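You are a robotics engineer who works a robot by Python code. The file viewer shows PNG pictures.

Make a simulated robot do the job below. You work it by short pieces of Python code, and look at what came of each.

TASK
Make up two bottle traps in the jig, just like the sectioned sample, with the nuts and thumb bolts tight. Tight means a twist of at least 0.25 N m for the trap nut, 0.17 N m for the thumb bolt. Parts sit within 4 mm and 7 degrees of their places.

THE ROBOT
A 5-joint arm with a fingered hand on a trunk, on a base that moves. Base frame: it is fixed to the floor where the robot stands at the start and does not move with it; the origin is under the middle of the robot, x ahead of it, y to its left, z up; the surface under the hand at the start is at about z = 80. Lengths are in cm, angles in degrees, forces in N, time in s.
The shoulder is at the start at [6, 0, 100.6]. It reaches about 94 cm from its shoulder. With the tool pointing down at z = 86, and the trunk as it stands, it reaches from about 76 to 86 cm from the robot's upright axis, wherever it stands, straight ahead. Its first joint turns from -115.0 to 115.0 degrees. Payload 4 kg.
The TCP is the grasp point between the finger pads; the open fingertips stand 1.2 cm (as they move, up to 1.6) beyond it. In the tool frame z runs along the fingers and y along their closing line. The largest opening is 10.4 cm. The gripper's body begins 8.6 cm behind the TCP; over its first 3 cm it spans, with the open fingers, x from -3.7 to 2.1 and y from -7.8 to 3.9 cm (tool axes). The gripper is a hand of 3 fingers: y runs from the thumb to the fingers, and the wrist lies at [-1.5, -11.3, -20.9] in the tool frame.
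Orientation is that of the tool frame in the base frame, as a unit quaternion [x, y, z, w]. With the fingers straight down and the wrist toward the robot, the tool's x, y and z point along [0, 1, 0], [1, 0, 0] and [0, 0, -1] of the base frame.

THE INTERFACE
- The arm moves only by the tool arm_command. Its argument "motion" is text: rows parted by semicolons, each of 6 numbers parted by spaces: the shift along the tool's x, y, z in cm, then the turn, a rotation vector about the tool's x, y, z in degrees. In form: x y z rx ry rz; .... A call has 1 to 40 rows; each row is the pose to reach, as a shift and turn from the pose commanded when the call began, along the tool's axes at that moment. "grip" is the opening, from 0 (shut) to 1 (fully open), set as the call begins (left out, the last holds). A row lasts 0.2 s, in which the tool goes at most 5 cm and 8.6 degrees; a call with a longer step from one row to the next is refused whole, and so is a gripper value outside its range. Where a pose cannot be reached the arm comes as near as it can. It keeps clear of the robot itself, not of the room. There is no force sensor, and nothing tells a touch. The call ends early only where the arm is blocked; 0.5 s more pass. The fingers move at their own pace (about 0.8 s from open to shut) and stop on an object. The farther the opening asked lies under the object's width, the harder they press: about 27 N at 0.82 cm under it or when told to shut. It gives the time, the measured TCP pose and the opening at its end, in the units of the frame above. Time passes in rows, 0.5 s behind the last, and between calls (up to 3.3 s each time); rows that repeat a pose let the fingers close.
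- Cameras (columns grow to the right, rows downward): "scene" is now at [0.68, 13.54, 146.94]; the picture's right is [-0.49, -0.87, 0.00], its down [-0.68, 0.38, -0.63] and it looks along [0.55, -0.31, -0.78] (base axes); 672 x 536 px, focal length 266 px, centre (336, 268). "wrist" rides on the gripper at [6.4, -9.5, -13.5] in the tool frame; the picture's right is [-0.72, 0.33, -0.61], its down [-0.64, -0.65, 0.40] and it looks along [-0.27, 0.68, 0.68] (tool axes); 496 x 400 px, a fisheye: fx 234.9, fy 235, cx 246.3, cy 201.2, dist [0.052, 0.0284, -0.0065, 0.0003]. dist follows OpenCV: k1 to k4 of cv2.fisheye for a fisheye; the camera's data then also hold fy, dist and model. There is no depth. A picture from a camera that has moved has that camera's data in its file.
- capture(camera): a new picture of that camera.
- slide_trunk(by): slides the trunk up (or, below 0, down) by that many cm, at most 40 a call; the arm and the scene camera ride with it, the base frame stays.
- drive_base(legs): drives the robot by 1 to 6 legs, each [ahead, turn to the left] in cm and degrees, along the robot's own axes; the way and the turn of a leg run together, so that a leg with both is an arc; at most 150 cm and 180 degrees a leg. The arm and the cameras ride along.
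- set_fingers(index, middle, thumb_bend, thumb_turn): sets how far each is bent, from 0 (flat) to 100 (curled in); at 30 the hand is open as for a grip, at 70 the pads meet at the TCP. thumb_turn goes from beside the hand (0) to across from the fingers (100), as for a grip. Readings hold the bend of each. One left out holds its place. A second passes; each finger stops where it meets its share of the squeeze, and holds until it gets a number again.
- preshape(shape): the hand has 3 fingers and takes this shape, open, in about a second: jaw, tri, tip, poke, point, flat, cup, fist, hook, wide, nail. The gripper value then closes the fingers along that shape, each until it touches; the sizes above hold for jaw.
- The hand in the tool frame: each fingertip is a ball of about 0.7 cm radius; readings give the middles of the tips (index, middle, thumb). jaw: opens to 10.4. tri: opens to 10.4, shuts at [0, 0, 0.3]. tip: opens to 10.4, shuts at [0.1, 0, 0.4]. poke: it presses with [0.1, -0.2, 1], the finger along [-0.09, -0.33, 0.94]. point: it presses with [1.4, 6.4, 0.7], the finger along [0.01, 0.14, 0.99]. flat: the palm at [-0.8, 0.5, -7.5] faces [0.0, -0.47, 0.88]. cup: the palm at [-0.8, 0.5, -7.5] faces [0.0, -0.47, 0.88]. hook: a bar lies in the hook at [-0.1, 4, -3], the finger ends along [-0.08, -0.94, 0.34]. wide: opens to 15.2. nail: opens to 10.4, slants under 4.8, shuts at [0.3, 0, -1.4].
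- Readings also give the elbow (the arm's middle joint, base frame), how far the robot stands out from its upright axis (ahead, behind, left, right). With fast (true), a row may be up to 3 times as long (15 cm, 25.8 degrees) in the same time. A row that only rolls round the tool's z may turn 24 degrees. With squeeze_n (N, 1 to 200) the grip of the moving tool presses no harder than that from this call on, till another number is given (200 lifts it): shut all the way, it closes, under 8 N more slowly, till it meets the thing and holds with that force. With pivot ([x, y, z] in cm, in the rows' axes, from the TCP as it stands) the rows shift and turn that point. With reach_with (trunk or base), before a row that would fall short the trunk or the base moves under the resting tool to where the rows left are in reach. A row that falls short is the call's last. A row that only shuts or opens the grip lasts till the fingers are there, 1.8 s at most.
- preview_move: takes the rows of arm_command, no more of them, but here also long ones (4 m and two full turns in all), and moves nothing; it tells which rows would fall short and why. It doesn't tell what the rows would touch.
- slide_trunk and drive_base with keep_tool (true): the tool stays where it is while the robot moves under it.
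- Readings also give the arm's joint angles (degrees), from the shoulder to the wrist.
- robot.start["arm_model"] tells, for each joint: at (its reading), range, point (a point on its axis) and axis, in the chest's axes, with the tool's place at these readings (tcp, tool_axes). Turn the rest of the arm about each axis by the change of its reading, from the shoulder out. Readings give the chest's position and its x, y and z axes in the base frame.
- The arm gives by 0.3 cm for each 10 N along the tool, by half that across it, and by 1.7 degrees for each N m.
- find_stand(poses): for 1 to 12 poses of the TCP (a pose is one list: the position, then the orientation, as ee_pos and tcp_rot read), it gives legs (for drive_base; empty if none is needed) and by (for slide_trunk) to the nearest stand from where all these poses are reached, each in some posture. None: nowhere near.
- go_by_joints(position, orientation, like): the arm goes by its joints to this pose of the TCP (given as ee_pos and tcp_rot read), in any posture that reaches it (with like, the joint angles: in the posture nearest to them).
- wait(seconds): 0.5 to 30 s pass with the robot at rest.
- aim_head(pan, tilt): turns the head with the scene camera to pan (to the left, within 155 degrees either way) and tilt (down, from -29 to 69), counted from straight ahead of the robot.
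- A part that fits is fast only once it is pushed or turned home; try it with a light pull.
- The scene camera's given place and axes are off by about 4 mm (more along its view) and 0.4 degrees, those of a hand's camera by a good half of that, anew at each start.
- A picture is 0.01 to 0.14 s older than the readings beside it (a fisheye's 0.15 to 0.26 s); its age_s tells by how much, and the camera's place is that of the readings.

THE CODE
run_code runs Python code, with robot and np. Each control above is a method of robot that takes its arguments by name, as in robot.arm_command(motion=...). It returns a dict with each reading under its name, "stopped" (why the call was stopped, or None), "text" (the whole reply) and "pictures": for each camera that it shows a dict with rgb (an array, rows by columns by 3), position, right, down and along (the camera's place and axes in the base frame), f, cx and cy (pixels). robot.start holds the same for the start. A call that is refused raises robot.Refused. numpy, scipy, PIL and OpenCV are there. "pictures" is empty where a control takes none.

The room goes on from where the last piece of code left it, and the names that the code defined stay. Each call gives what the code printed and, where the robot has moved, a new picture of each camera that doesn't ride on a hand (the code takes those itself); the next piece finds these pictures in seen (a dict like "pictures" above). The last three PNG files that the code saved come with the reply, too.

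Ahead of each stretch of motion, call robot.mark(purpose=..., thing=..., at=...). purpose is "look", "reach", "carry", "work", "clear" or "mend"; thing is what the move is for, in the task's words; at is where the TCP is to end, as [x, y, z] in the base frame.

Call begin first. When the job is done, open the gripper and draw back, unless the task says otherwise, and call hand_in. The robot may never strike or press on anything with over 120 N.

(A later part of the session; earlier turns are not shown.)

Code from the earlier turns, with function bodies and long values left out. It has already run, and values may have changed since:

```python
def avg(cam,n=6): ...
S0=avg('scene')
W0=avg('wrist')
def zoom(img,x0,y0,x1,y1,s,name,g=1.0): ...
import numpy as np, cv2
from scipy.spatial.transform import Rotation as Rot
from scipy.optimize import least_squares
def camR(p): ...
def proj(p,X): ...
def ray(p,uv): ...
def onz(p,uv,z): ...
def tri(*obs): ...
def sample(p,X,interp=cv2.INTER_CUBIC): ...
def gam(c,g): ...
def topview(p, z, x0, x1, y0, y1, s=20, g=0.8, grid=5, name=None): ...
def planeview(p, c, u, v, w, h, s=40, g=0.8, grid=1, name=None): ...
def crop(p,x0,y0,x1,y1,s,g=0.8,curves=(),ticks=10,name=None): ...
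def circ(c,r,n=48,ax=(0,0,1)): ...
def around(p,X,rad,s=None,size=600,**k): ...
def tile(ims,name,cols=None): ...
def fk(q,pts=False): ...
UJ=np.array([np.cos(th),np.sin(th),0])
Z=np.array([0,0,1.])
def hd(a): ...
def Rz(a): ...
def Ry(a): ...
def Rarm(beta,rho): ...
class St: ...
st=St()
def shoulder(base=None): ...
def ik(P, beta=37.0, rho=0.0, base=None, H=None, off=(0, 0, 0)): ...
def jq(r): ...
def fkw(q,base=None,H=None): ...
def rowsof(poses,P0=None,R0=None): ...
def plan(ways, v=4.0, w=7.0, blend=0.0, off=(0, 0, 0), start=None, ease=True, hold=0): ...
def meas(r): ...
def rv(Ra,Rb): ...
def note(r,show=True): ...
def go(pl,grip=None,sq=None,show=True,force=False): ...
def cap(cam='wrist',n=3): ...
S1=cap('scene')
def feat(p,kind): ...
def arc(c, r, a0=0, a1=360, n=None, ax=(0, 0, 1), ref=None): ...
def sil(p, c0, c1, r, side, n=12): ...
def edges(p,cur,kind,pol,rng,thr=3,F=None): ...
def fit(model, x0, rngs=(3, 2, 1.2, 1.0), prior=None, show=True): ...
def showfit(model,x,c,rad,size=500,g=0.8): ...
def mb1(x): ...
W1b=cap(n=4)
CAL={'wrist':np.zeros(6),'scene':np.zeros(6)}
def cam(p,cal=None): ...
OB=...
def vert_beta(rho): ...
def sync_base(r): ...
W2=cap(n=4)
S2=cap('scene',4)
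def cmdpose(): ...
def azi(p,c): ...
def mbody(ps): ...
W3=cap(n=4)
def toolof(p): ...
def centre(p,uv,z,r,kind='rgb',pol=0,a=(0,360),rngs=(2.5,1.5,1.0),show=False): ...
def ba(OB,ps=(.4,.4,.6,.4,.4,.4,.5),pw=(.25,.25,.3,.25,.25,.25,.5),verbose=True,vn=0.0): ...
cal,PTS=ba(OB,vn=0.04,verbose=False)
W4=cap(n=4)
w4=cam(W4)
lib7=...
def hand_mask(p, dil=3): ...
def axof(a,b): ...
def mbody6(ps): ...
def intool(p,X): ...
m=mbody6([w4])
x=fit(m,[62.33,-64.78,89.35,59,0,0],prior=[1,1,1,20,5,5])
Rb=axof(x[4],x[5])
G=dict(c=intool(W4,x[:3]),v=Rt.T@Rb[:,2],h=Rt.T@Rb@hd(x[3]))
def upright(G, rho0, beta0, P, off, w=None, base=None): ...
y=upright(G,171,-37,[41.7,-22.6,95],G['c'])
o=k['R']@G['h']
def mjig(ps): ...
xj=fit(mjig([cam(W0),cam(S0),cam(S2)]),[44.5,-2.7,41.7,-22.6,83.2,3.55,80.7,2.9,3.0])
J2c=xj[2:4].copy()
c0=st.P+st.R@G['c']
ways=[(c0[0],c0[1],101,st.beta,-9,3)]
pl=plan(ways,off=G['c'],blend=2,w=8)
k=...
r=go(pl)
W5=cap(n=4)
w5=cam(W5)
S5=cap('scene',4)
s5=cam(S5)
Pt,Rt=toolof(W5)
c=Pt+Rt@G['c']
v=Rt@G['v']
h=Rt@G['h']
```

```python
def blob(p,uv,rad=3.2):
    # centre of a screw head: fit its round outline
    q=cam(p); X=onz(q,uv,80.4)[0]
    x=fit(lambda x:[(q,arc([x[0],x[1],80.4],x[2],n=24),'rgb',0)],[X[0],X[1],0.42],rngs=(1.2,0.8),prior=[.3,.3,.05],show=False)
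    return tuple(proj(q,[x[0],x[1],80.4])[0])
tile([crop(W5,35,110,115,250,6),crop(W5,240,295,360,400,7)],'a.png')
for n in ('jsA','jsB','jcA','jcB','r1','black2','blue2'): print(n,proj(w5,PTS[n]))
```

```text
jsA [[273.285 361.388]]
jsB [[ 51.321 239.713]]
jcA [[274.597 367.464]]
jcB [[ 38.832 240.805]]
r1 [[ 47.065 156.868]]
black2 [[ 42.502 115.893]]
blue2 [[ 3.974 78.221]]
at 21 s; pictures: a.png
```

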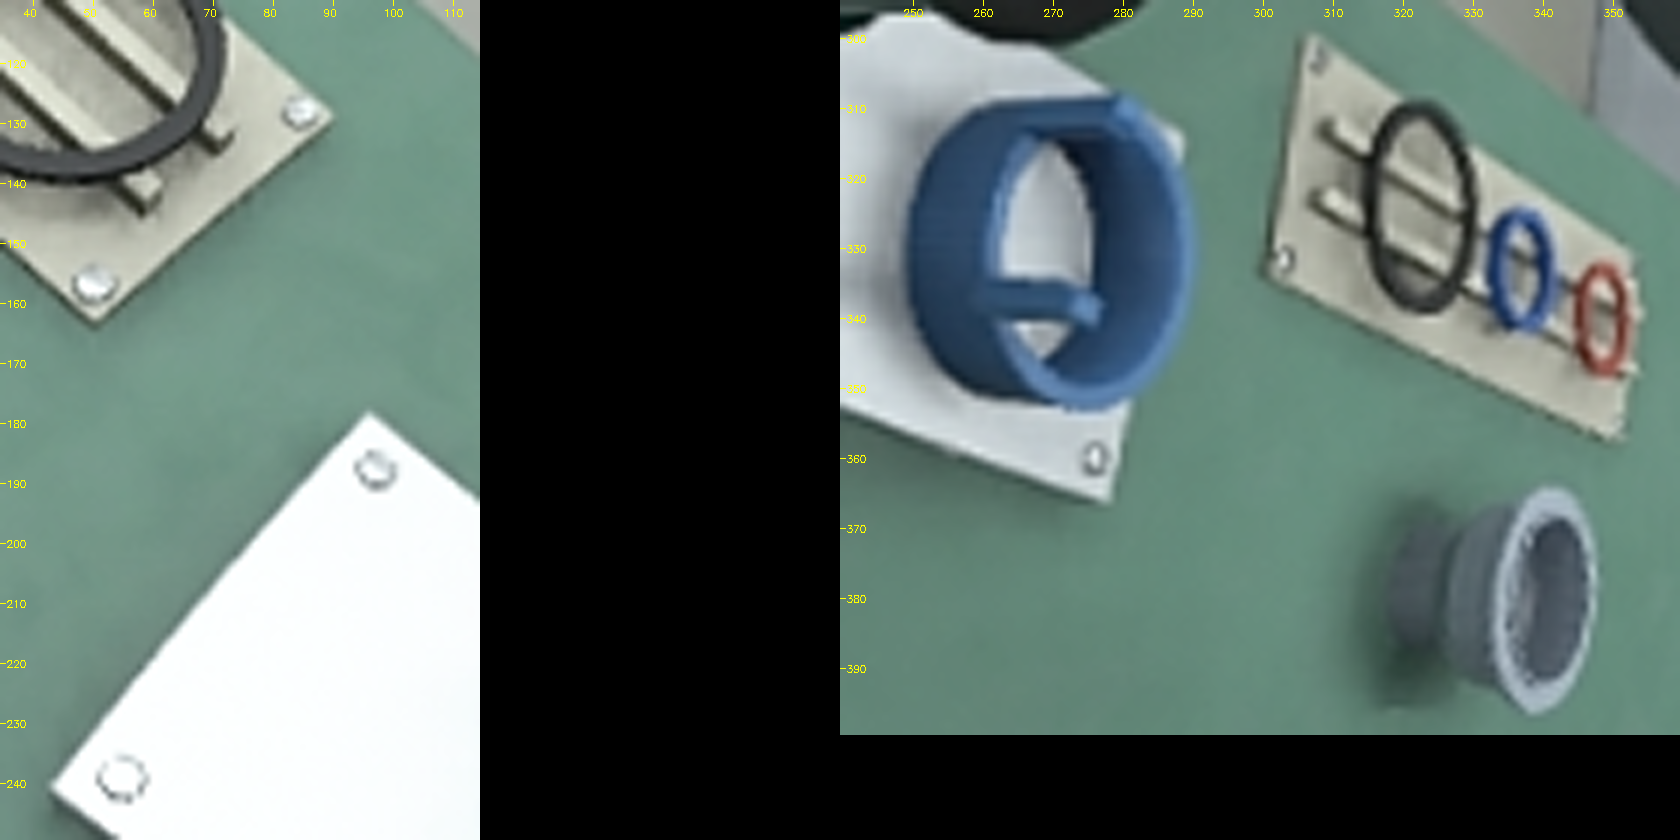

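```python
OB['jsB']+=[(W5,(54.9,239))]; OB['jcB']+=[(W5,(42.8,241))]; OB['r1']+=[(W5,(50.3,156.6))]; OB['jsA']+=[(W5,(276,360))]; OB['jcA']+=[(W5,(278.3,366.3))]
OB['jsC']=[(W5,(97.2,187.7)),(S2,(292.3,321))]
OB['r4']=[(W5,(84.6,128)),(S2,(316.5,308.7)),(W0,(265.3,328)),(S1,(430,294))]
OB['black2']+=[(W5,centre(W5,(45.5,117.5),81.1,3.45,'L',1)[0])]
OB['cup1']=[(p,centre(p,uv,84.2,3.4,'L',-1)[0]) for p,uv in [(W5,(340.3,380.3)),(S0,(231.3,290.7)),(S1,(242.7,311.3))]]
OB['black1']=[(p,centre(p,uv,81.1,3.45,'L',1)[0]) for p,uv in [(W5,(322.5,324)),(S0,(260.3,321.8)),(S1,(269,339.8))]]
OB['blue1']=[(p,centre(p,uv,81.1,2.2,'L',1)[0]) for p,uv in [(W5,(336.8,333)),(S0,(234.8,329)),(S1,(246.7,346.7))]]
OB['red1']=[(p,centre(p,uv,81.1,2.2,'red',-1)[0]) for p,uv in [(W5,(348.3,340)),(S0,(208,338)),(S1,(223.2,354.8))]]
OB['c4']=[(W3,(200,321.5)),(W4,(222.6,327))]
cal,PTS=ba(OB,vn=0.0)
cal2,PTS2=ba(OB,vn=0.06,verbose=False)
```

```text
cost 86.7695307713625
scene [ 0.15   0.123 -0.693  0.035 -0.199 -0.012 -0.223] [0.111 0.161 0.193 0.091 0.063 0.041 0.227]
wrist [ 0.141 -0.067 -0.592 -0.266 -0.074  0.146  0.092] [0.053 0.047 0.102 0.064 0.063 0.041 0.201]
jsA [49.12  1.29 80.88] [-0.1  0.3 -0.2 -0.7 -0.1  0.4  0.1  0.1  0.2 -0.1 -0.2  0.4]
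jsB [ 43.79 -35.45  80.96] [ 0.1  0.2  0.5  0.  -0.  -0.3  0.4  0.   0.1  0.1]
jcA [50.11  2.06 80.87] [-0.3 -1.1  0.2  0.9 -0.4  0.2  0.3  0.2 -0.5  0.1]
bs1 [65.97  6.05 80.24] [ 0.1  0.8 -0.1  0.   0.2  0.2 -0.3  0.  -0.4  0. ]
bs2 [62.17  6.59 80.22] [-0.1  0.8  0.1 -0.1  0.5  0.5 -0.1  0.2 -0.2  0.3]
bs3 [65.72 30.32 80.2 ] [-0.3  0.   0.   0.2 -0.2 -0.3]
b1 [77.06 -2.17 89.46] [-0.2  0.2  0.2 -0.2 -0.2  0.   0.  -0.2]
str1 [63.28 -1.   81.69] [-0.1  0.1  0.2 -0.3 -0.2  0.  -0.1  0.1  0.3 -0.1]
pipe1 [64.56  9.68 89.62] [-0.1  0.   0.   0.1 -0.3  0.1 -0.  -0.1]
boxT [77.52 13.76 89.51] [-0.7 -0.1  0.1  0.3 -0.3 -0.1]
boxB [77.9  13.67 79.82] [-0.5  0.   0.2  0.4 -0.1  0.1 -0.6 -0.5]
b2 [ 62.21 -64.42  89.77] [-0.1 -0.  -0.3  0.1  0.3 -0.1  0.1 -0.1]
cup2 [ 85.2  -59.04  84.19] [-0.1 -0.   0.3 -0.3  0.2  0.2  0.2  0.1 -0.1 -0.1]
str2 [ 67.04 -42.81  81.69] [-0.1 -0.3  0.3 -0.1  0.1  0.1  0.2  0.1]
black2 [ 31.78 -45.14  81.3 ] [ 0.  -0.1 -0.2  0.   0.4 -0.   0.  -0. ]
blue2 [ 30.62 -53.05  81.32] [-0.  -0.3 -0.4  0.   0.1  0.1  0.2  0. ]
red2 [ 29.33 -61.44  81.18] [ 0.2  0.   0.1  0.2 -0.1 -0.1]
sb [ 68.44 -16.19 102.53] [ 0.1 -0.1 -0.   0. ]
jcB [ 44.58 -36.52  80.81] [-0.4 -0.6  0.2  0.   0.   0.4 -0.  -0.1]
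pipe2 [ 56.18 -47.87  89.71] [-0.  -0.   0.4 -0.1 -0.2  0. ]
c1 [ 58.72 -44.75  80.08] [-0.1 -0.1  0.4  0. ]
c2 [ 54.69 -44.22  80.55] [-0.1 -0.1  0.6 -0. ]
c3 [ 51.49 -67.77  80.55] [-0.  -0.   0.1 -0.1]
bolt2 [ 53.66 -65.65  84.58] [ 0.7  0.  -0.  -0.3  0.2 -0.1 -0.5 -0. ]
r1 [ 35.56 -41.43  80.43] [-0.1 -0.1  1.1 -0.3  0.1 -0.1  0.1  0.1]
r2 [ 32.17 -65.1   80.27] [-0.1 -0.   0.7 -0.3 -0.1 -0. ]
r3 [ 25.86 -64.25  80.3 ] [-0. -0.  0. -0.]
jsC [ 35.97 -34.34  81.09] [ 0.   0.   0.1 -0.1]
r4 [ 29.15 -40.56  80.26] [ 0.   0.1  0.5  0.1  0.1 -0.1  0.  -0.1]
cup1 [52.1  19.26 84.38] [-0.1 -0.1 -0.  -0.1 -0.  -0. ]
black1 [40.26 15.3  81.35] [ 0.  0.  0. -0. -0.  0.]
blue1 [41.48 22.03 81.39] [-0.1 -0.1 -0.1 -0.  -0.  -0.1]
red1 [42.36 28.94 81.63] [-0.1 -0.2 -0.1 -0.1 -0.  -0. ]
c4 [ 54.96 -68.55  79.91] [-0.   0.7  0.  -0.4]
tips [-0.5  0.2 -0.5  1.6  0.7 -0.7  0.8 -0.3  0.  -0.2  1.4 -2.2]
cost 52.58873093421107
scene [ 0.254 -0.111 -0.576 -0.129 -0.228  0.073 -0.408] [0.162 0.196 0.252 0.12  0.104 0.086 0.27 ]
wrist [ 0.142 -0.118 -0.466 -0.412 -0.085  0.178 -0.048] [0.058 0.056 0.14  0.103 0.099 0.078 0.277]
tips [-0.4  0.2 -0.4  1.6  0.7 -0.4  0.8 -0.4  0.2 -0.3  1.3 -1.8]
[[-0.01  0.01 -0.02 -0.02 -0.03 -0.  ]
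 [ 0.01 -0.05 -0.06  0.02  0.    0.01]
 [ 0.03  0.04 -0.01 -0.01  0.02 -0.11]
 [-0.01 -0.    0.02  0.02 -0.03 -0.  ]
 [ 0.02 -0.01  0.   -0.01  0.07  0.01]
 [-0.03  0.01  0.    0.   -0.04  0.03]
 [-0.02  0.02  0.03 -0.03  0.02  0.02]
 [-0.03  0.02 -0.02 -0.02 -0.02  0.01]
 [ 0.   -0.04  0.02  0.02  0.    0.  ]]
at 21 s; pictures: none, as the robot has not moved
```

```python
CAL.update({k:(cal[k]+cal2[k])/2 for k in cal})
w5=cam(W5); w5['mask']=hand_mask(w5); s5=cam(S5)
xj=fit(mjig([cam(W0),cam(S0),cam(S2)]),[44.5,-2.7,41.7,-22.6,83.2,3.55,80.7,2.9,3.0])
def mring(p,cs):
    def m(x):
        o=[]
        for i in range(2):
            c=x[2*i:2*i+2]; az=azi(p,c)
            if i==1:
                o.append((p,arc([*c,x[4]],x[5],-20,60),'L',1)); o.append((p,arc([*c,x[6]],x[5],-130,-40),'L',1)); o.append((p,arc([*c,x[4]],x[7],-35,25),'L',-1)); o.append((p,arc([*c,x[4]],x[7],-130,-85),'L',-1))
            else:
                o.append((p,arc([*c,x[6]],x[5],az+110,az+250),'L',1)); o.append((p,arc([*c,x[4]],x[5],az-70,az+70),'rgb',0))
        return o
    return m
m=mring(w5,0); xr=fit(m,[xj[0],xj[1],xj[2],xj[3],83.3,3.6,80.9,2.95],prior=[1,1,1,1,.1,.05,.05,.05])
a=showfit(m,xr,[*xr[2:4],83],6)[0]
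def mb(x):
    c=np.array(x[:3]); o=[]; Rb=axof(x[4],x[5]); v=Rb[:,2]; h=Rb@hd(x[3]); a=c-v*5.05; p=w5; az=azi(p,c)
    o.append((p,arc(c,x[6],0,360,ax=v),'L',-1)); o.append((p,arc(c,x[7],0,360,ax=v),'L',1))
    o.append((p,sil(p,c-v*8.3,c-v*4.5,x[8],-1),'rgb',0)); o.append((p,sil(p,c-v*3.6,c-v*2.7,x[8],1),'rgb',0))
    o.append((p,arc(c-v*9.1,x[8]-.08,az+150,az+250,ax=v),'rgb',0))
    for s in (1,-1): o.append((p,sil(p,a+h*3.2,a+h*4.8,1.6,s),'rgb',0))
    o.append((s5,arc(c-v*9.1,x[8]-.08,azi(s5,c)+120,azi(s5,c)+230,ax=v),'rgb',0))
    return o
# sizes again with the new calibration
xs=fit(mbody([cam(W2),cam(W3)]),[62.3,-64.6,89.6,59,2.18,1.72,2.74,5.0,1.56],prior=[1,1,1,20,.1,.1,.1,.3,.1])
xb=fit(mb,[41.64,-22.58,96.6,-96,0,0,xs[4],xs[5],xs[6]],prior=[1,1,1,20,5,5,.01,.01,.01])
tile([a]+showfit(mb,xb,[41.6,-22.6,92],7,size=500),'a.png')
v=axof(xb[4],xb[5])[:,2]; print('bottom',xb[:3]-9.3*v,'ring',xr[2:4])
```

```text
fit [ 44.349  -2.709  41.512 -22.401  83.626   3.588  81.188   2.806   2.915] sd [0.014 0.008 0.014 0.015 0.049 0.013 0.039 0.017 0.012] n 392 med 0.18 per curve [(23, 23), (20, 20), (14, 16), (16, 16), (19, 23), (20, 20), (16, 16), (16, 16), (11, 23), (20, 20), (16, 16), (16, 16), (7, 23), (20, 20), (7, 16), (16, 16), (17, 23), (17, 20), (16, 16), (14, 16), (19, 23), (20, 20), (16, 16), (16, 16)]
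fit [ 44.464  -2.658  41.601 -22.491  82.996   3.609  80.908   2.821] sd [0.013 0.037 0.015 0.018 0.042 0.014 0.03  0.012] n 91 med 0.12 per curve [(23, 23), (20, 23), (9, 13), (15, 15), (9, 10), (7, 7)]
fit [ 62.229 -64.474  89.696  59.494   2.183   1.741   2.781   4.916   1.585] sd [0.006 0.015 0.021 0.29  0.004 0.005 0.01  0.047 0.005] n 217 med 0.12 per curve [(26, 26), (23, 23), (20, 20), (12, 12), (11, 12), (12, 12), (25, 26), (23, 23), (20, 20), (12, 12), (12, 12), (12, 12)]
fit [ 41.503 -22.553  96.446 -96.644  -0.744  -1.428   2.263   1.838   2.817] sd [0.012 0.02  0.022 0.088 0.161 0.078 0.011 0.01  0.007] n 133 med 0.11 per curve [(27, 60), (30, 60), (9, 12), (0, 12), (16, 16), (12, 12), (12, 12), (18, 18)]
bottom [ 41.735 -22.673  87.149] ring [ 41.601 -22.491]
at 21 s; pictures: a.png
```

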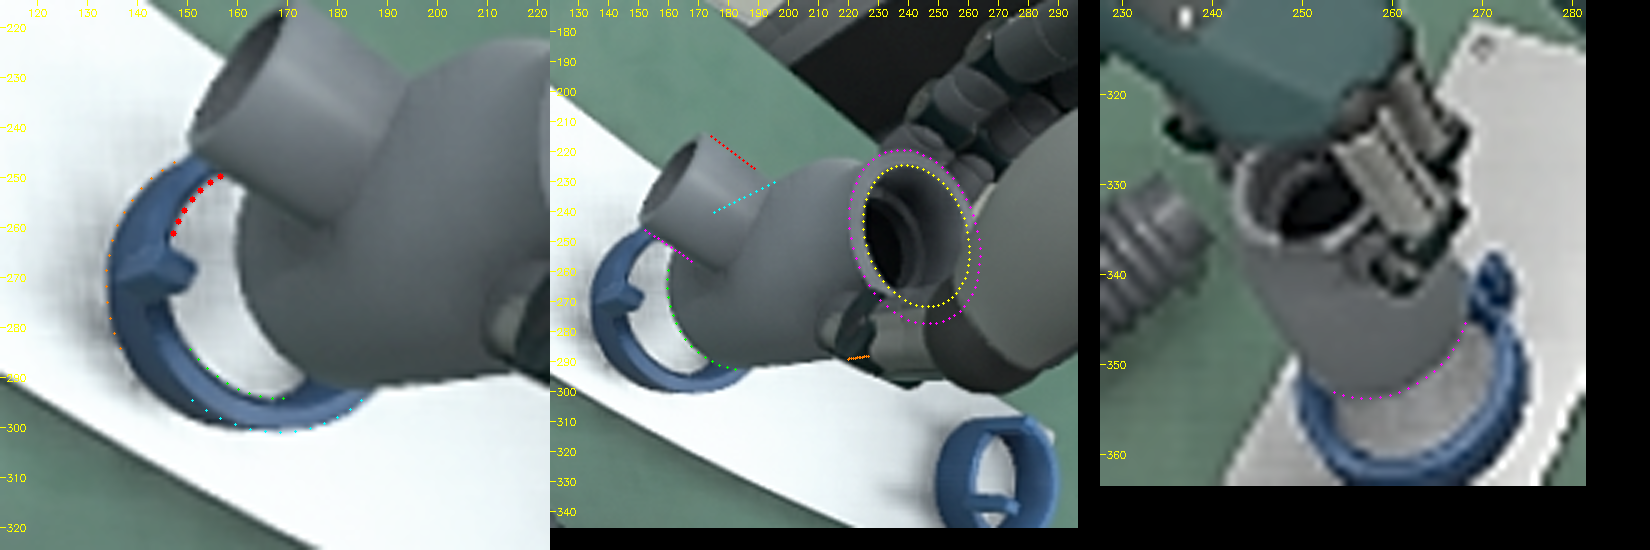

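```python
sb=(PTS['sb']+PTS2['sb'])/2; print(sb)
a=planeview(cam(W0),[sb[0]-0.1,sb[1],93],UJ,Z,12,22,s=50,g=0.7); b=planeview(cam(S2),[sb[0]-0.1,sb[1],93],UJ,Z,12,22,s=50,g=0.7); tile([a,b],'b.png')
def mb(x):
    c=np.array(x[:3]); o=[]; Rb=axof(x[4],x[5]); v=Rb[:,2]; h=Rb@hd(x[3]); a=c-v*x[7]; p=w5; az=azi(p,c)
    o.append((p,arc(c,2.183,0,360,ax=v),'L',-1)); o.append((p,arc(c,1.741,0,360,ax=v),'L',1))
    o.append((p,sil(p,c-v*8.3,c-v*4.5,2.78,1),'rgb',0)); o.append((p,sil(p,c-v*3.6,c-v*2.7,2.78,-1),'rgb',0))
    o.append((p,arc(c-v*x[6],2.72,az+150,az+250,ax=v),'rgb',0))
    for s in (1,-1): o.append((p,sil(p,a+h*3.2,a+h*4.8,1.585,s),'rgb',0))
    o.append((s5,arc(c-v*x[6],2.72,azi(s5,c)+120,azi(s5,c)+230,ax=v),'rgb',0))
    o.append((s5,arc(c,1.741,azi(s5,c)+40,azi(s5,c)+180,ax=v),'L',1))
    return o
xb=fit(mb,[41.5,-22.6,96.8,-96.6,0,0,9.4,5.1],prior=[1,1,1,20,5,5,.3,.3])
tile(showfit(mb,xb,[41.6,-22.6,92],7,size=700),'a.png')
v=axof(xb[4],xb[5])[:,2]; print('bottom',xb[:3]-xb[6]*v,'ring',xr[2:4])
```

```text
[ 68.334 -16.191 102.583]
fit [ 41.574 -22.737  96.629 -96.499   0.363  -0.733   9.326   5.085] sd [0.018 0.013 0.021 0.504 0.123 0.148 0.037 0.067] n 166 med 0.19 per curve [(28, 60), (31, 60), (7, 12), (12, 12), (16, 16), (12, 12), (11, 12), (18, 18), (23, 23)]
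bottom [ 41.693 -22.678  87.305] ring [ 41.601 -22.491]
at 21 s; pictures: b.png, a.png
```

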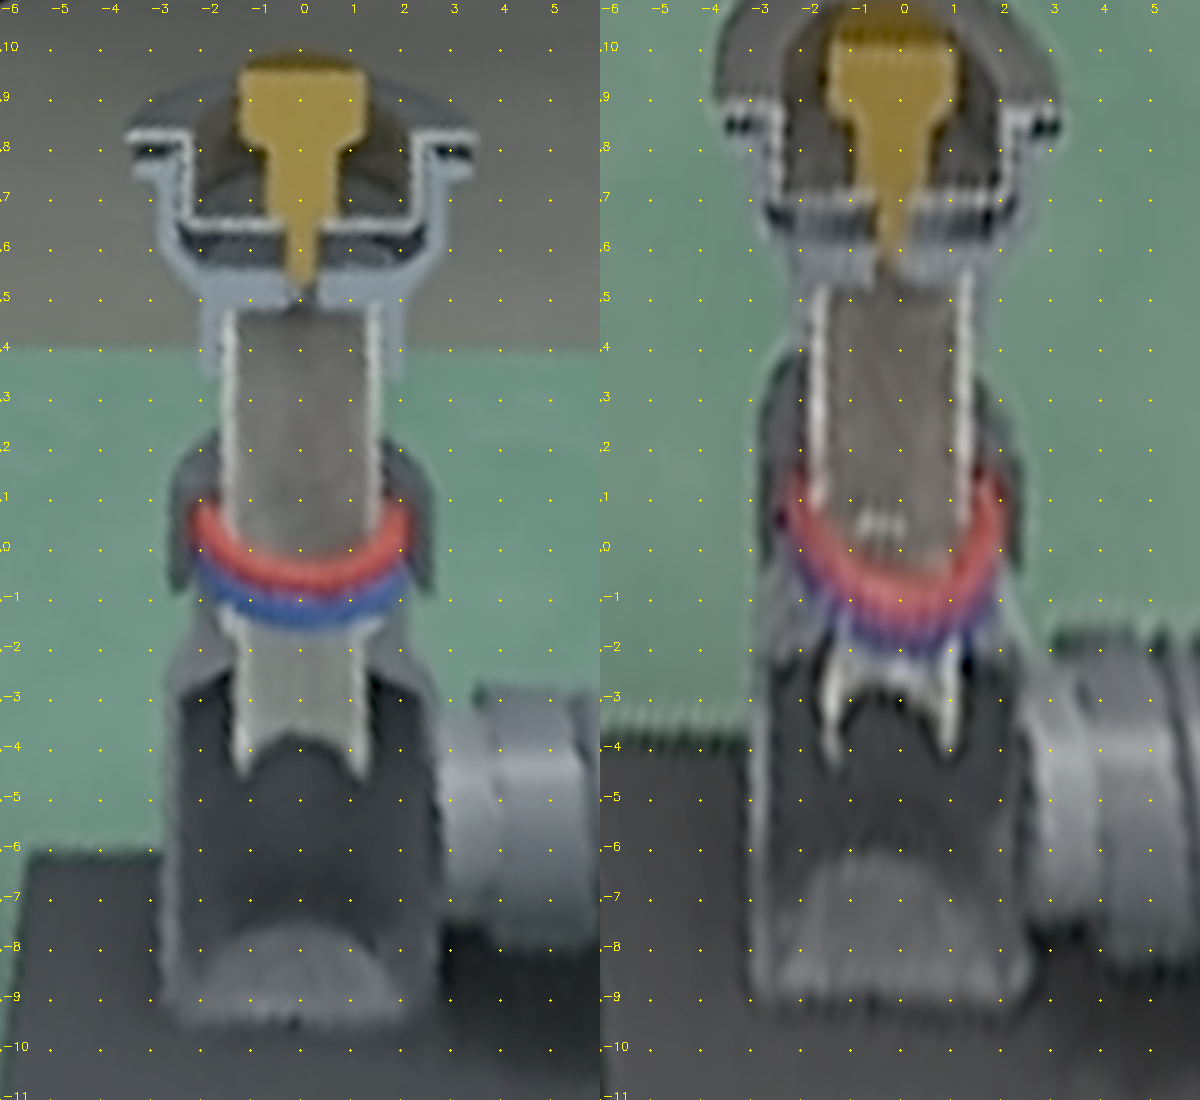

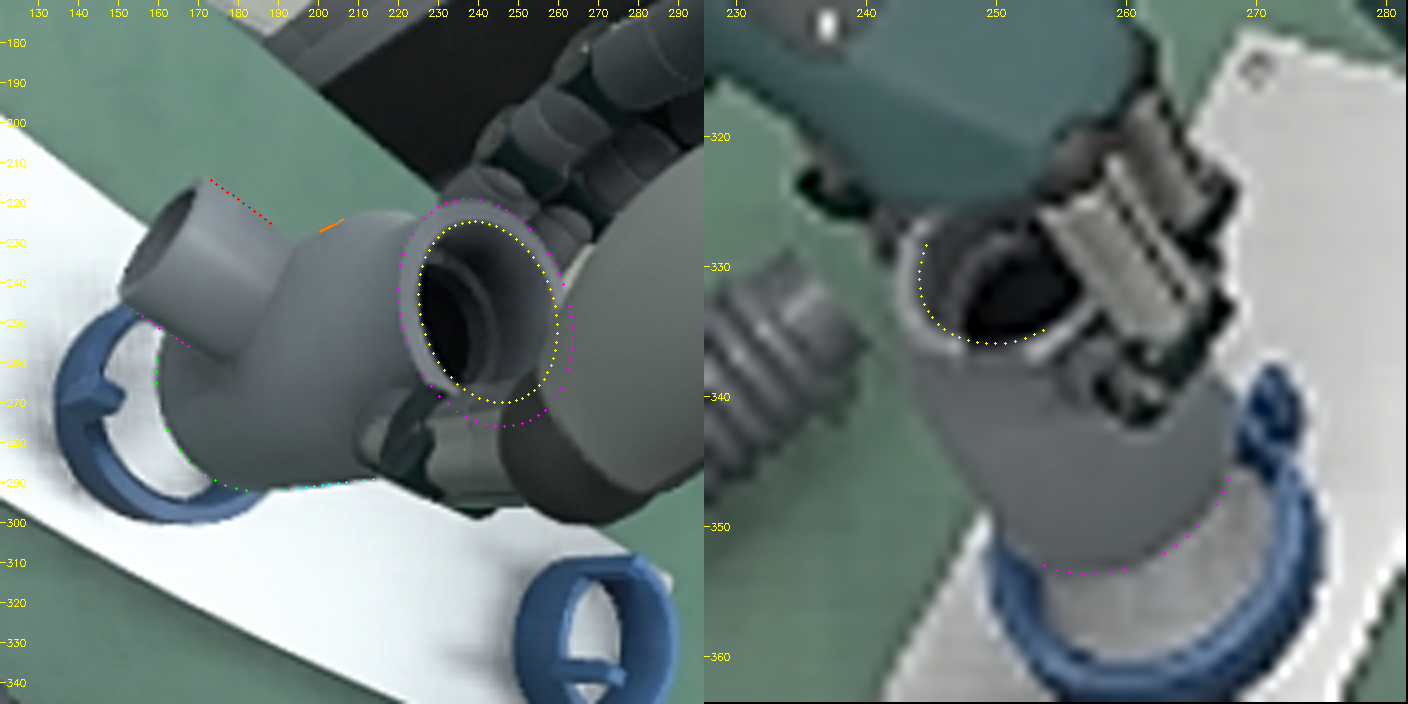

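```python
def shift(d,v=1.0,db=0,dr=0,off=(0,0,0),hold=0,**k):
    c=st.P+st.R@np.asarray(off,float)+np.asarray(d,float)
    return plan([(*c,st.beta+db,st.rho+dr)],v=v,off=off,hold=hold,**k)
def path(ds,v=1.0,off=(0,0,0),blend=1.0,hold=0):
    c=st.P+st.R@np.asarray(off,float)
    return plan([(*(c+np.asarray(d[:3],float)),st.beta,st.rho,d[3] if len(d)>3 else v) for d in ds],off=off,blend=blend,hold=hold)
def look(n=4,name=None,box=(90,160,330,360),s=4,curves=(),g=0.8):
    W=cap(n=n); w=cam(W); w['mask']=hand_mask(w)
    Pt,Rt=toolof(W); print('tool',Pt.round(2),'minus cmd',(Pt-st.P).round(2),rv(st.R,Rt).round(2),'tips',st.r['fingertips'])
    if name: crop(w,*box,s,name=name,curves=curves,g=g)
    return w
go(path([(-0.1,0.18,-2.5,2),(-0.1,0.18,-4.9,0.8)]))
w6=look(name='a.png')
```

```text
t 22.7 stopped None ee [41.32, -22.76, 91.2] err [ 0.12 -0.04  0.14] rot err [ 0.1 -0.   0. ] w 3.38 bend [58.0, 59.0, 55.0, 100.0] q [-31.2  35.3 107.6  74.3 170.9] H 112.63
tool [ 41.29 -22.71  91.24] minus cmd [0.09 0.01 0.18] [ 0.06 -0.01  0.02] tips [[0.61, 2.28, 0.41], [-1.14, 2.25, 0.45], [0.09, -2.83, 0.28]]
at 23 s; pictures: scene, a.png
```

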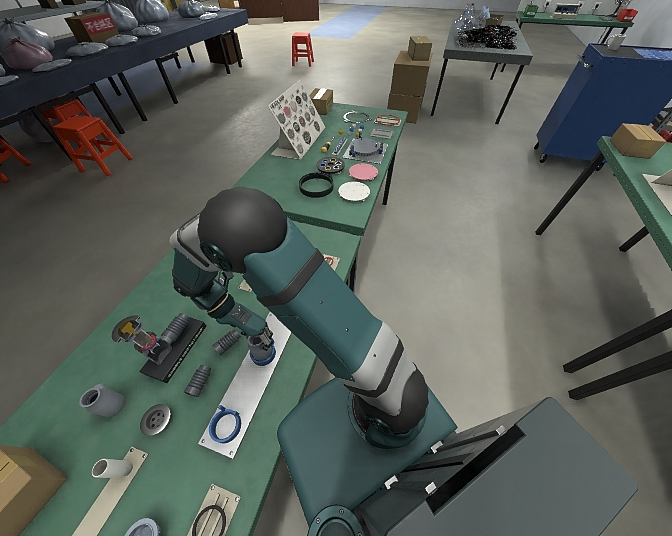

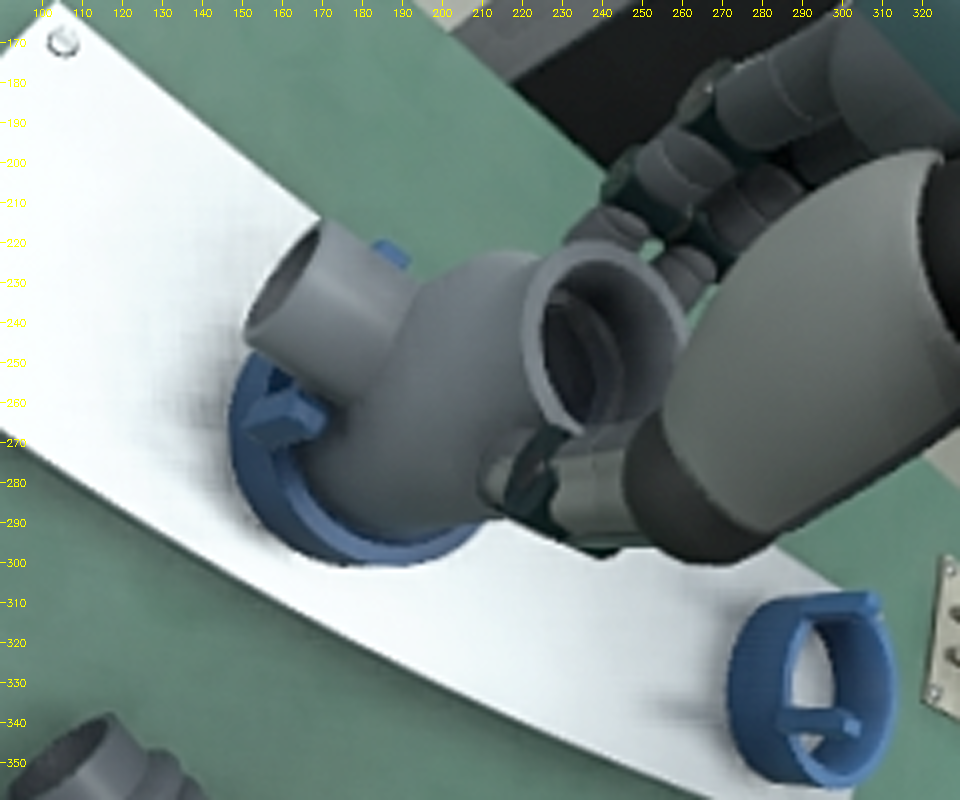

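```python
go(shift((0,0,-1.75),v=0.6))
w7=look(name='a.png')
def rim(w,c,r1=2.183,r2=1.741,zfree=True):
    m=lambda x:[(w,arc(x[:3],r1),'L',-1),(w,arc(x[:3],r2),'L',1)]
    return fit(m,c,prior=[1,1,1 if zfree else .001])
x=rim(w7,[41.55,-22.5,90.2]); print(intool(w7,x), intool(w5,xb[:3]))
```

```text
t 23.9 stopped None ee [41.18, -22.67, 89.76] err [-0.02  0.05  0.45] rot err [-0.1 -0.   0. ] w 3.6 bend [59.0, 60.0, 55.0, 100.0] q [-31.4  37.1 107.5  72.5 171.1] H 112.65
tool [ 41.27 -22.5   89.57] minus cmd [0.08 0.23 0.27] [-0.15  0.08 -0.01] tips [[0.57, 2.17, 0.4], [-1.11, 2.12, 0.33], [-0.03, -2.95, 0.31]]
fit [ 41.71  -22.464  90.46 ] sd [0.054 0.049 0.078] n 61 med 0.19 per curve [(28, 60), (30, 60)]
[-0.208 -0.426 -0.868] [-0.191 -0.251 -0.686]
at 24 s; pictures: scene, a.png
```

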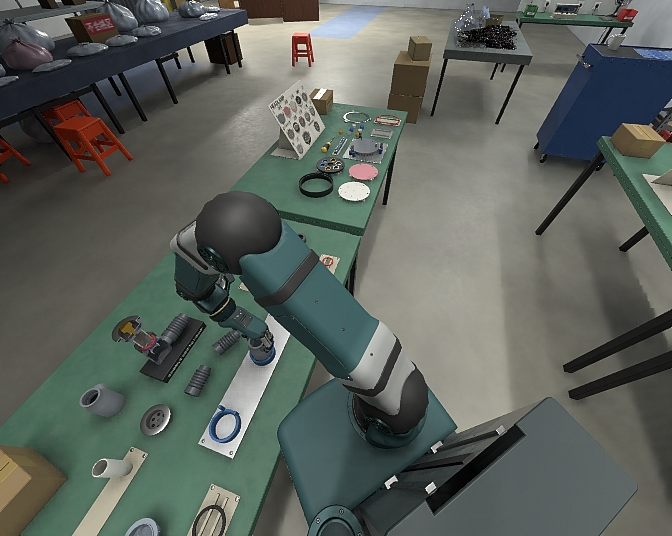

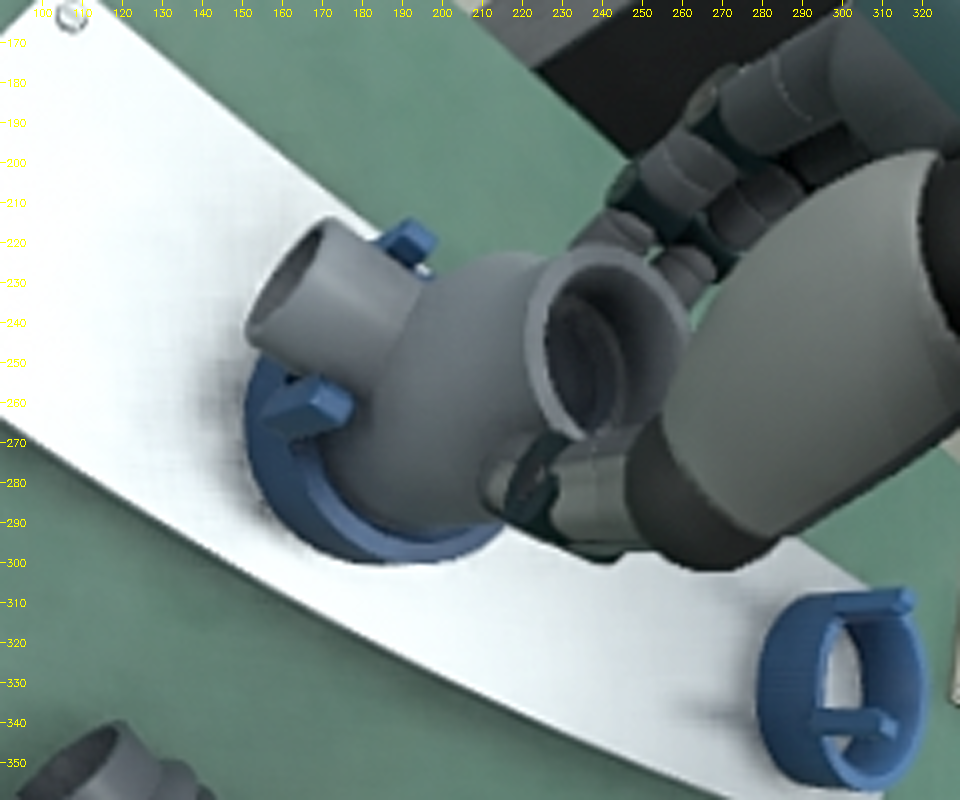

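```python
ims=[]
for p in (W0,S2,W1b):
    ims.append(topview(cam(p),82.1,50,62,-31,-5,s=40,grid=1,g=0.7))
tile(ims,'a.png',1)
ims=[]
ax0=np.array([68.2,-16.17,83.6+4.3])
for p in (W0,S2,S0):
    q=cam(p); d=ax0+UJ*7-q['position']; n=np.cross(UJ,d); n/=np.linalg.norm(n); n*=np.sign(n[2])
    ims.append(planeview(q,ax0+UJ*6,UJ,n,16,7,s=60,g=0.7))
tile(ims,'b.png',1)
```

```text
at 24 s; pictures: a.png, b.png
```

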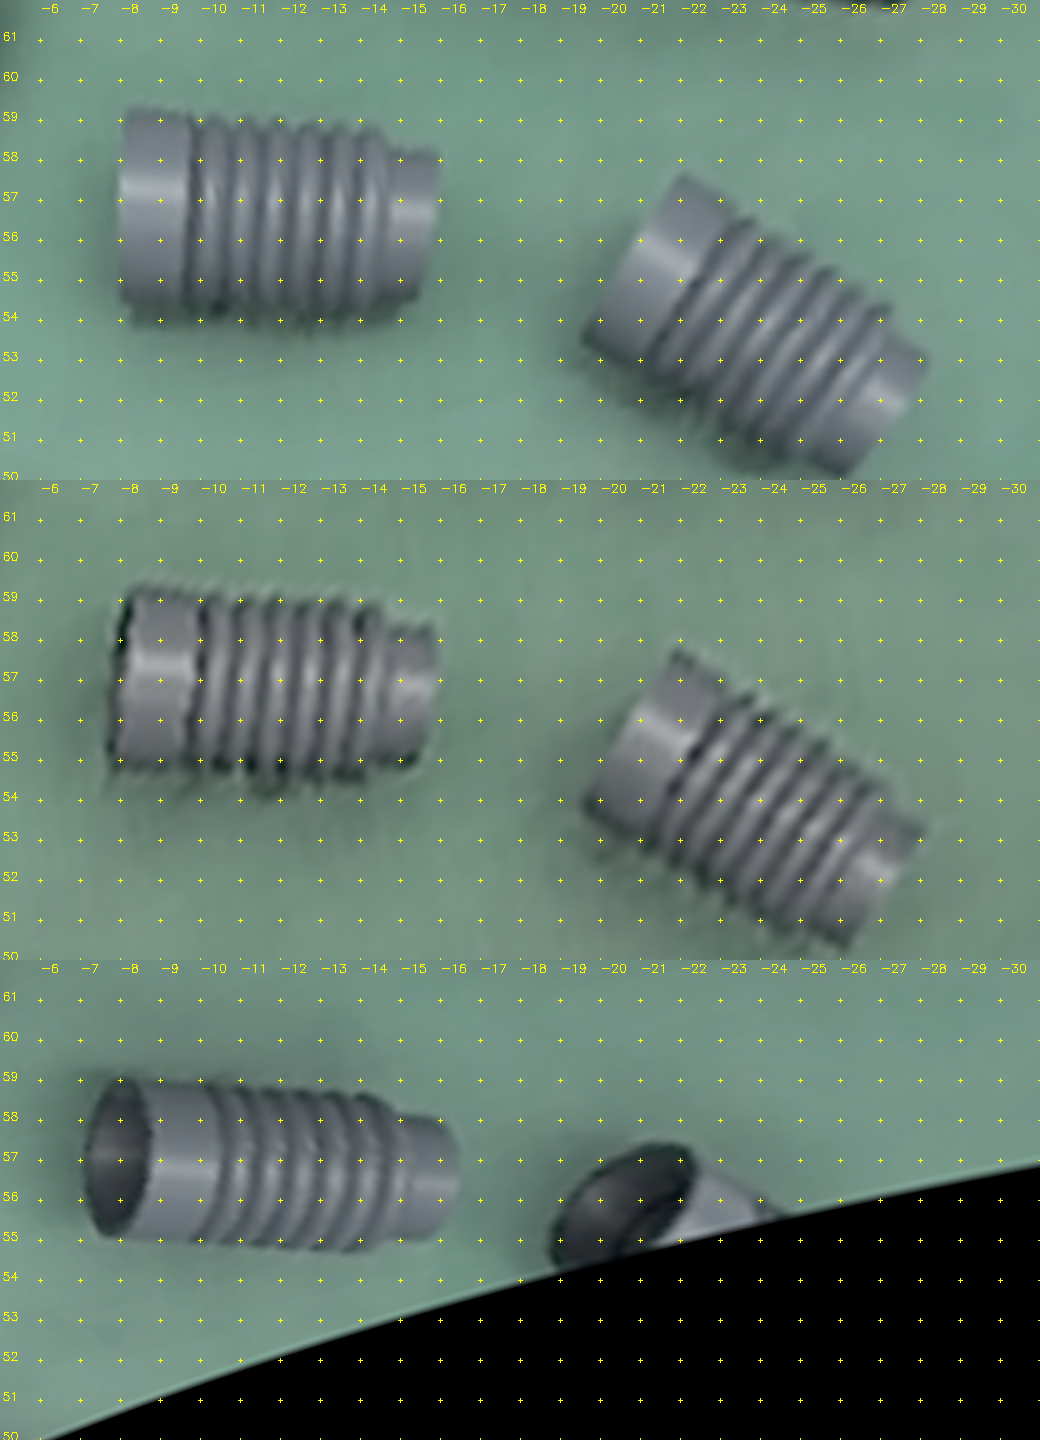

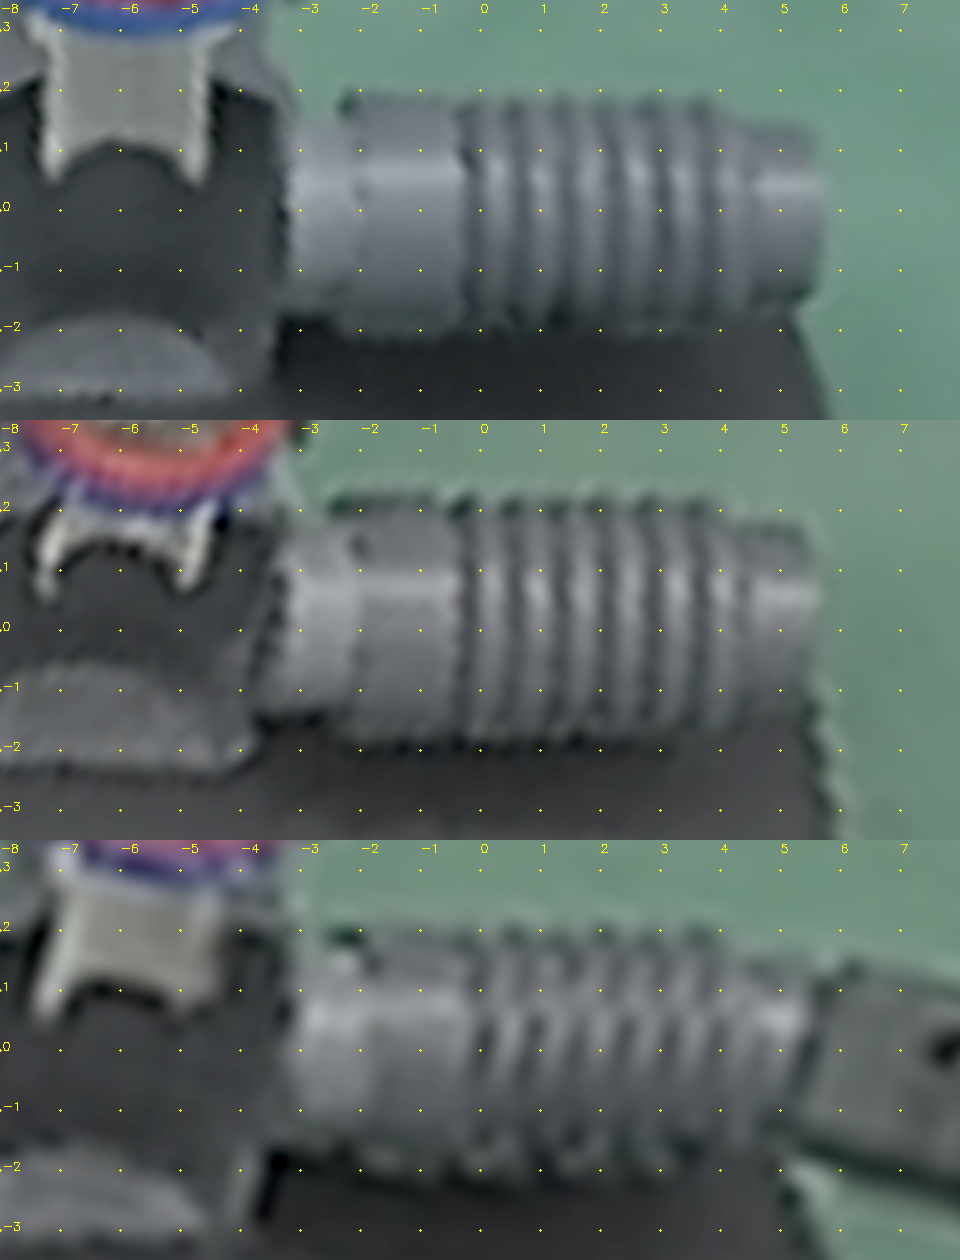

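```python
robot.mark(purpose='clear',thing='trap body',at=[41.3,-22.6,94])
go(shift((0,0,0.3)),grip=0.64,show=False)
robot.mark(purpose='reach',thing='outlet hose',at=[56.8,-11.85,82.6])
c0=st.P.copy()
ways=[(c0[0],c0[1],93.5,st.beta,st.rho,2.5)]
for s in np.linspace(0,1,11)[1:]:
    p0=np.array([c0[0],c0[1],94.5]); p1=np.array([45,-16,100]); p2=np.array([56.8,-11.6,91])
    P=p0*(1-s)**2+2*s*(1-s)*p1+p2*s*s; rho=170.8*(1-s)
    ways.append((*P,37*np.cos(np.radians(rho*180/170.8)),rho,4.5))
ways.append((56.8,-11.6,88,37,0,2))
pl=plan(ways,blend=1.5,w=8.3)
print(len(pl),[k['P'].round(1).tolist() for k in pl[::4]])
go(pl)
w8=look(name='a.png',box=(0,100,400,400),s=3); s8=cam(cap('scene'))
around(s8,[*J2c,85],9,size=700,name='b.png')
```

```text
29 [[41.2, -22.7, 90.2], [42.3, -21.0, 95.6], [44.2, -18.9, 96.5], [46.3, -17.1, 96.5], [48.7, -15.5, 95.8], [51.5, -13.9, 94.5], [55.0, -12.3, 92.3], [56.8, -11.6, 88.0]]
t 31.0 stopped None ee [56.84, -11.56, 88.04] err [0.04 0.04 0.04] rot err [ 0.1  0.1 -0. ] w 6.71 bend [44.0, 44.0, 44.0, 99.0] q [-47.2  30.2 126.6 -13.6   0.2] H 112.63
tool [ 56.8  -11.52  87.98] minus cmd [ 0.    0.08 -0.02] [ 0.12  0.23 -0.05] tips [[0.58, 3.99, 0.4], [-1.16, 3.97, 0.43], [-0.04, -4.12, 0.3]]
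at 31 s; pictures: scene, a.png, b.png
```

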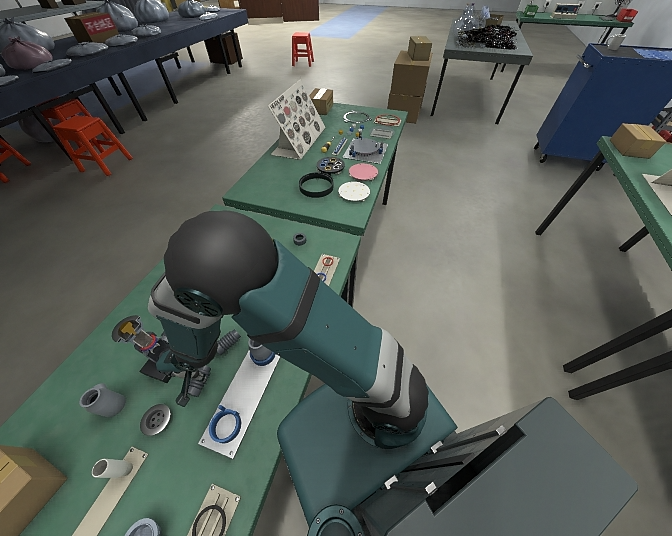

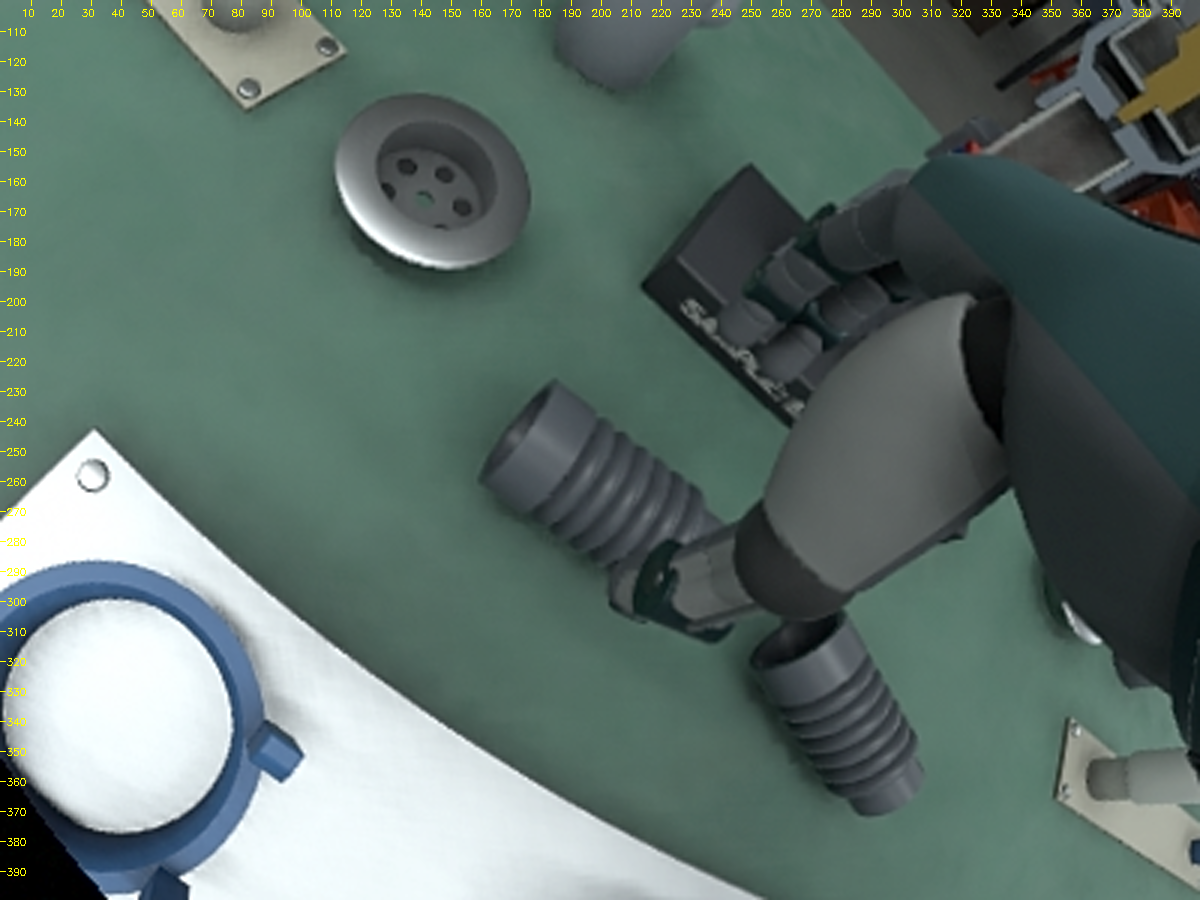

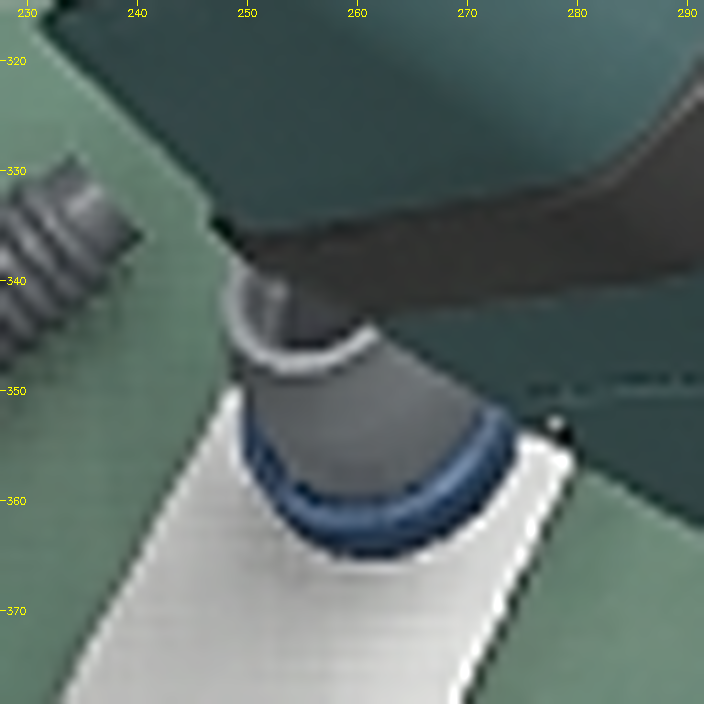

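```python
def dirv(h,e): return np.array([np.cos(np.radians(h))*np.cos(np.radians(e)),np.sin(np.radians(h))*np.cos(np.radians(e)),np.sin(np.radians(e))])
def mhose(ps,RS=2.0,RR=1.93,ends=True):
    def m(x):
        c=np.array(x[:3]); d=dirv(x[3],x[4]); o=[]; rs=x[5] if len(x)>5 else RS; rr=x[6] if len(x)>6 else RR
        for p in ps:
            for s in (1,-1):
                o.append((p,sil(p,c+d*0.2,c+d*1.6,rs,s,8),'rgb',0))
                o.append((p,sil(p,c+d*2.3,c+d*6.2,rr,s,6),'rgb',0))
                if ends: o.append((p,sil(p,c+d*7.0,c+d*7.6,1.6,s,4),'rgb',0))
            w=p['position']-c; facing=w@d<0
            o.append((p,arc(c,rs,100,260,ax=d,ref=w) if facing else arc(c,rs,-70,70,ax=d,ref=w),'rgb',0))
            if facing: o.append((p,arc(c,rs-.2,-60,60,ax=d,ref=w),'L',1))
        return o
    return m
m=mhose([w8,cam(W1b),cam(W0)]); xh=fit(m,[57.05,-7.95,82.1,-93.7,0,2.0,1.93],prior=[1,1,1,10,3,.1,.1])
tile(showfit(m,xh,[56.8,-11.5,82],6,size=500),'a.png')
m=mhose([w8]); xh1=fit(m,[57.05,-7.95,82.1,-93.7,0],prior=[1,1,.01,10,.1])
for n,uv in (('jsA',(30.3,258)),('jcA',(31,242.5)),('bs1',(108.7,114.7)),('bs2',(82.5,129))): print(n,proj(w8,(PTS[n]+PTS2[n])/2)-uv)
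m=lambda x:[(w8,arc([x[0],x[1],x[2]],3.6,-60,70),'L',1),(w8,arc([x[0],x[1],x[3]],x[4],0,360),'L',-1)]
x=fit(m,[44.46,-2.66,83.1,80.9,2.85],prior=[1,1,.2,.05,.1])
around(w8,[44.46,-2.66,82],5,size=600,name='b.png',curves=[c[1][0] for c in m(x)])
```

```text
Traceback (most recent call last):
  File "code36", line 16, in <module>
    m=mhose([w8,cam(W1b),cam(W0)]); xh=fit(m,[57.05,-7.95,82.1,-93.7,0,2.0,1.93],prior=[1,1,1,10,3,.1,.1])
                                       ~~~^^^^^^^^^^^^^^^^^^^^^^^^^^^^^^^^^^^^^^^^^^^^^^^^^^^^^^^^^^^^^^^^
ValueError: operands could not be broadcast together with shapes (26,2) (23,2)
at 31 s; pictures: none, as the robot has not moved
```

```python
def mhose(ps,x0,RS=2.0,RR=1.93,ends=True):
    F=[(p['position']-np.array(x0[:3]))@dirv(x0[3],x0[4])<-2.5 for p in ps]
    def m(x):
        c=np.array(x[:3]); d=dirv(x[3],x[4]); o=[]; rs=x[5] if len(x)>5 else RS; rr=x[6] if len(x)>6 else RR
        for p,facing in zip(ps,F):
            for s in (1,-1):
                o.append((p,sil(p,c+d*0.2,c+d*1.6,rs,s,8),'rgb',0))
                o.append((p,sil(p,c+d*2.3,c+d*6.2,rr,s,6),'rgb',0))
                if ends: o.append((p,sil(p,c+d*7.0,c+d*7.6,1.6,s,4),'rgb',0))
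            w=p['position']-c
            X,T,Dn=arc(c,rs,110,250,ax=d,ref=w) if facing else arc(c,rs,-70,70,ax=d,ref=w)
            o.append((p,(X,T,Dn),'rgb',0))
            if facing: o.append((p,arc(c,rs-.25,-60,60,ax=d,ref=w),'L',1))
        return o
    return m
x0=[57.05,-7.95,82.1,-93.7,0,2.0,1.93]
m=mhose([w8,cam(W1b),cam(W0)],x0); xh=fit(m,x0,prior=[1,1,1,10,3,.1,.1])
tile(showfit(m,xh,[56.8,-11.5,82],6,size=500),'a.png')
m=mhose([w8],x0); xh1=fit(m,x0[:5],prior=[1,1,.01,10,.1])
for n,uv in (('jsA',(30.3,258)),('jcA',(31,242.5)),('bs1',(108.7,114.7)),('bs2',(82.5,129))): print(n,proj(w8,(PTS[n]+PTS2[n])/2)-uv)
m=lambda x:[(w8,arc([x[0],x[1],x[2]],3.6,-60,70),'L',1),(w8,arc([x[0],x[1],x[3]],x[4],0,360),'L',-1)]
x=fit(m,[44.46,-2.66,83.1,80.9,2.85],prior=[1,1,.2,.05,.1])
around(w8,[44.46,-2.66,82],5,size=600,name='b.png',curves=[c[1][0] for c in m(x)])
```

```text
fit [ 57.037  -8.144  81.681 -93.781  -0.523   2.084   1.992] sd [0.018 0.011 0.033 0.196 0.245 0.016 0.017] n 185 med 0.22 per curve [(2, 8), (0, 6), (0, 4), (0, 8), (4, 6), (0, 4), (23, 23), (19, 20), (8, 8), (6, 6), (4, 4), (8, 8), (6, 6), (4, 4), (23, 23), (20, 20), (3, 8), (4, 6), (3, 4), (8, 8), (6, 6), (4, 4), (23, 23)]
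fit [ 56.69   -8.079  82.1   -93.271  -0.726] sd [0.006 0.004 0.005 0.123 0.122] n 73 med 0.11 per curve [(8, 8), (3, 6), (0, 4), (8, 8), (6, 6), (0, 4), (23, 23), (20, 20)]
jsA [[ 0.524 -2.864]]
jcA [[ 0.256 -3.076]]
bs1 [[ 0.633 -1.686]]
bs2 [[ 0.691 -1.85 ]]
fit [44.324 -2.728 83.303 80.916  2.835] sd [0.004 0.003 0.038 0.025 0.004] n 74 med 0.12 per curve [(20, 21), (49, 60)]
at 31 s; pictures: a.png, b.png
```

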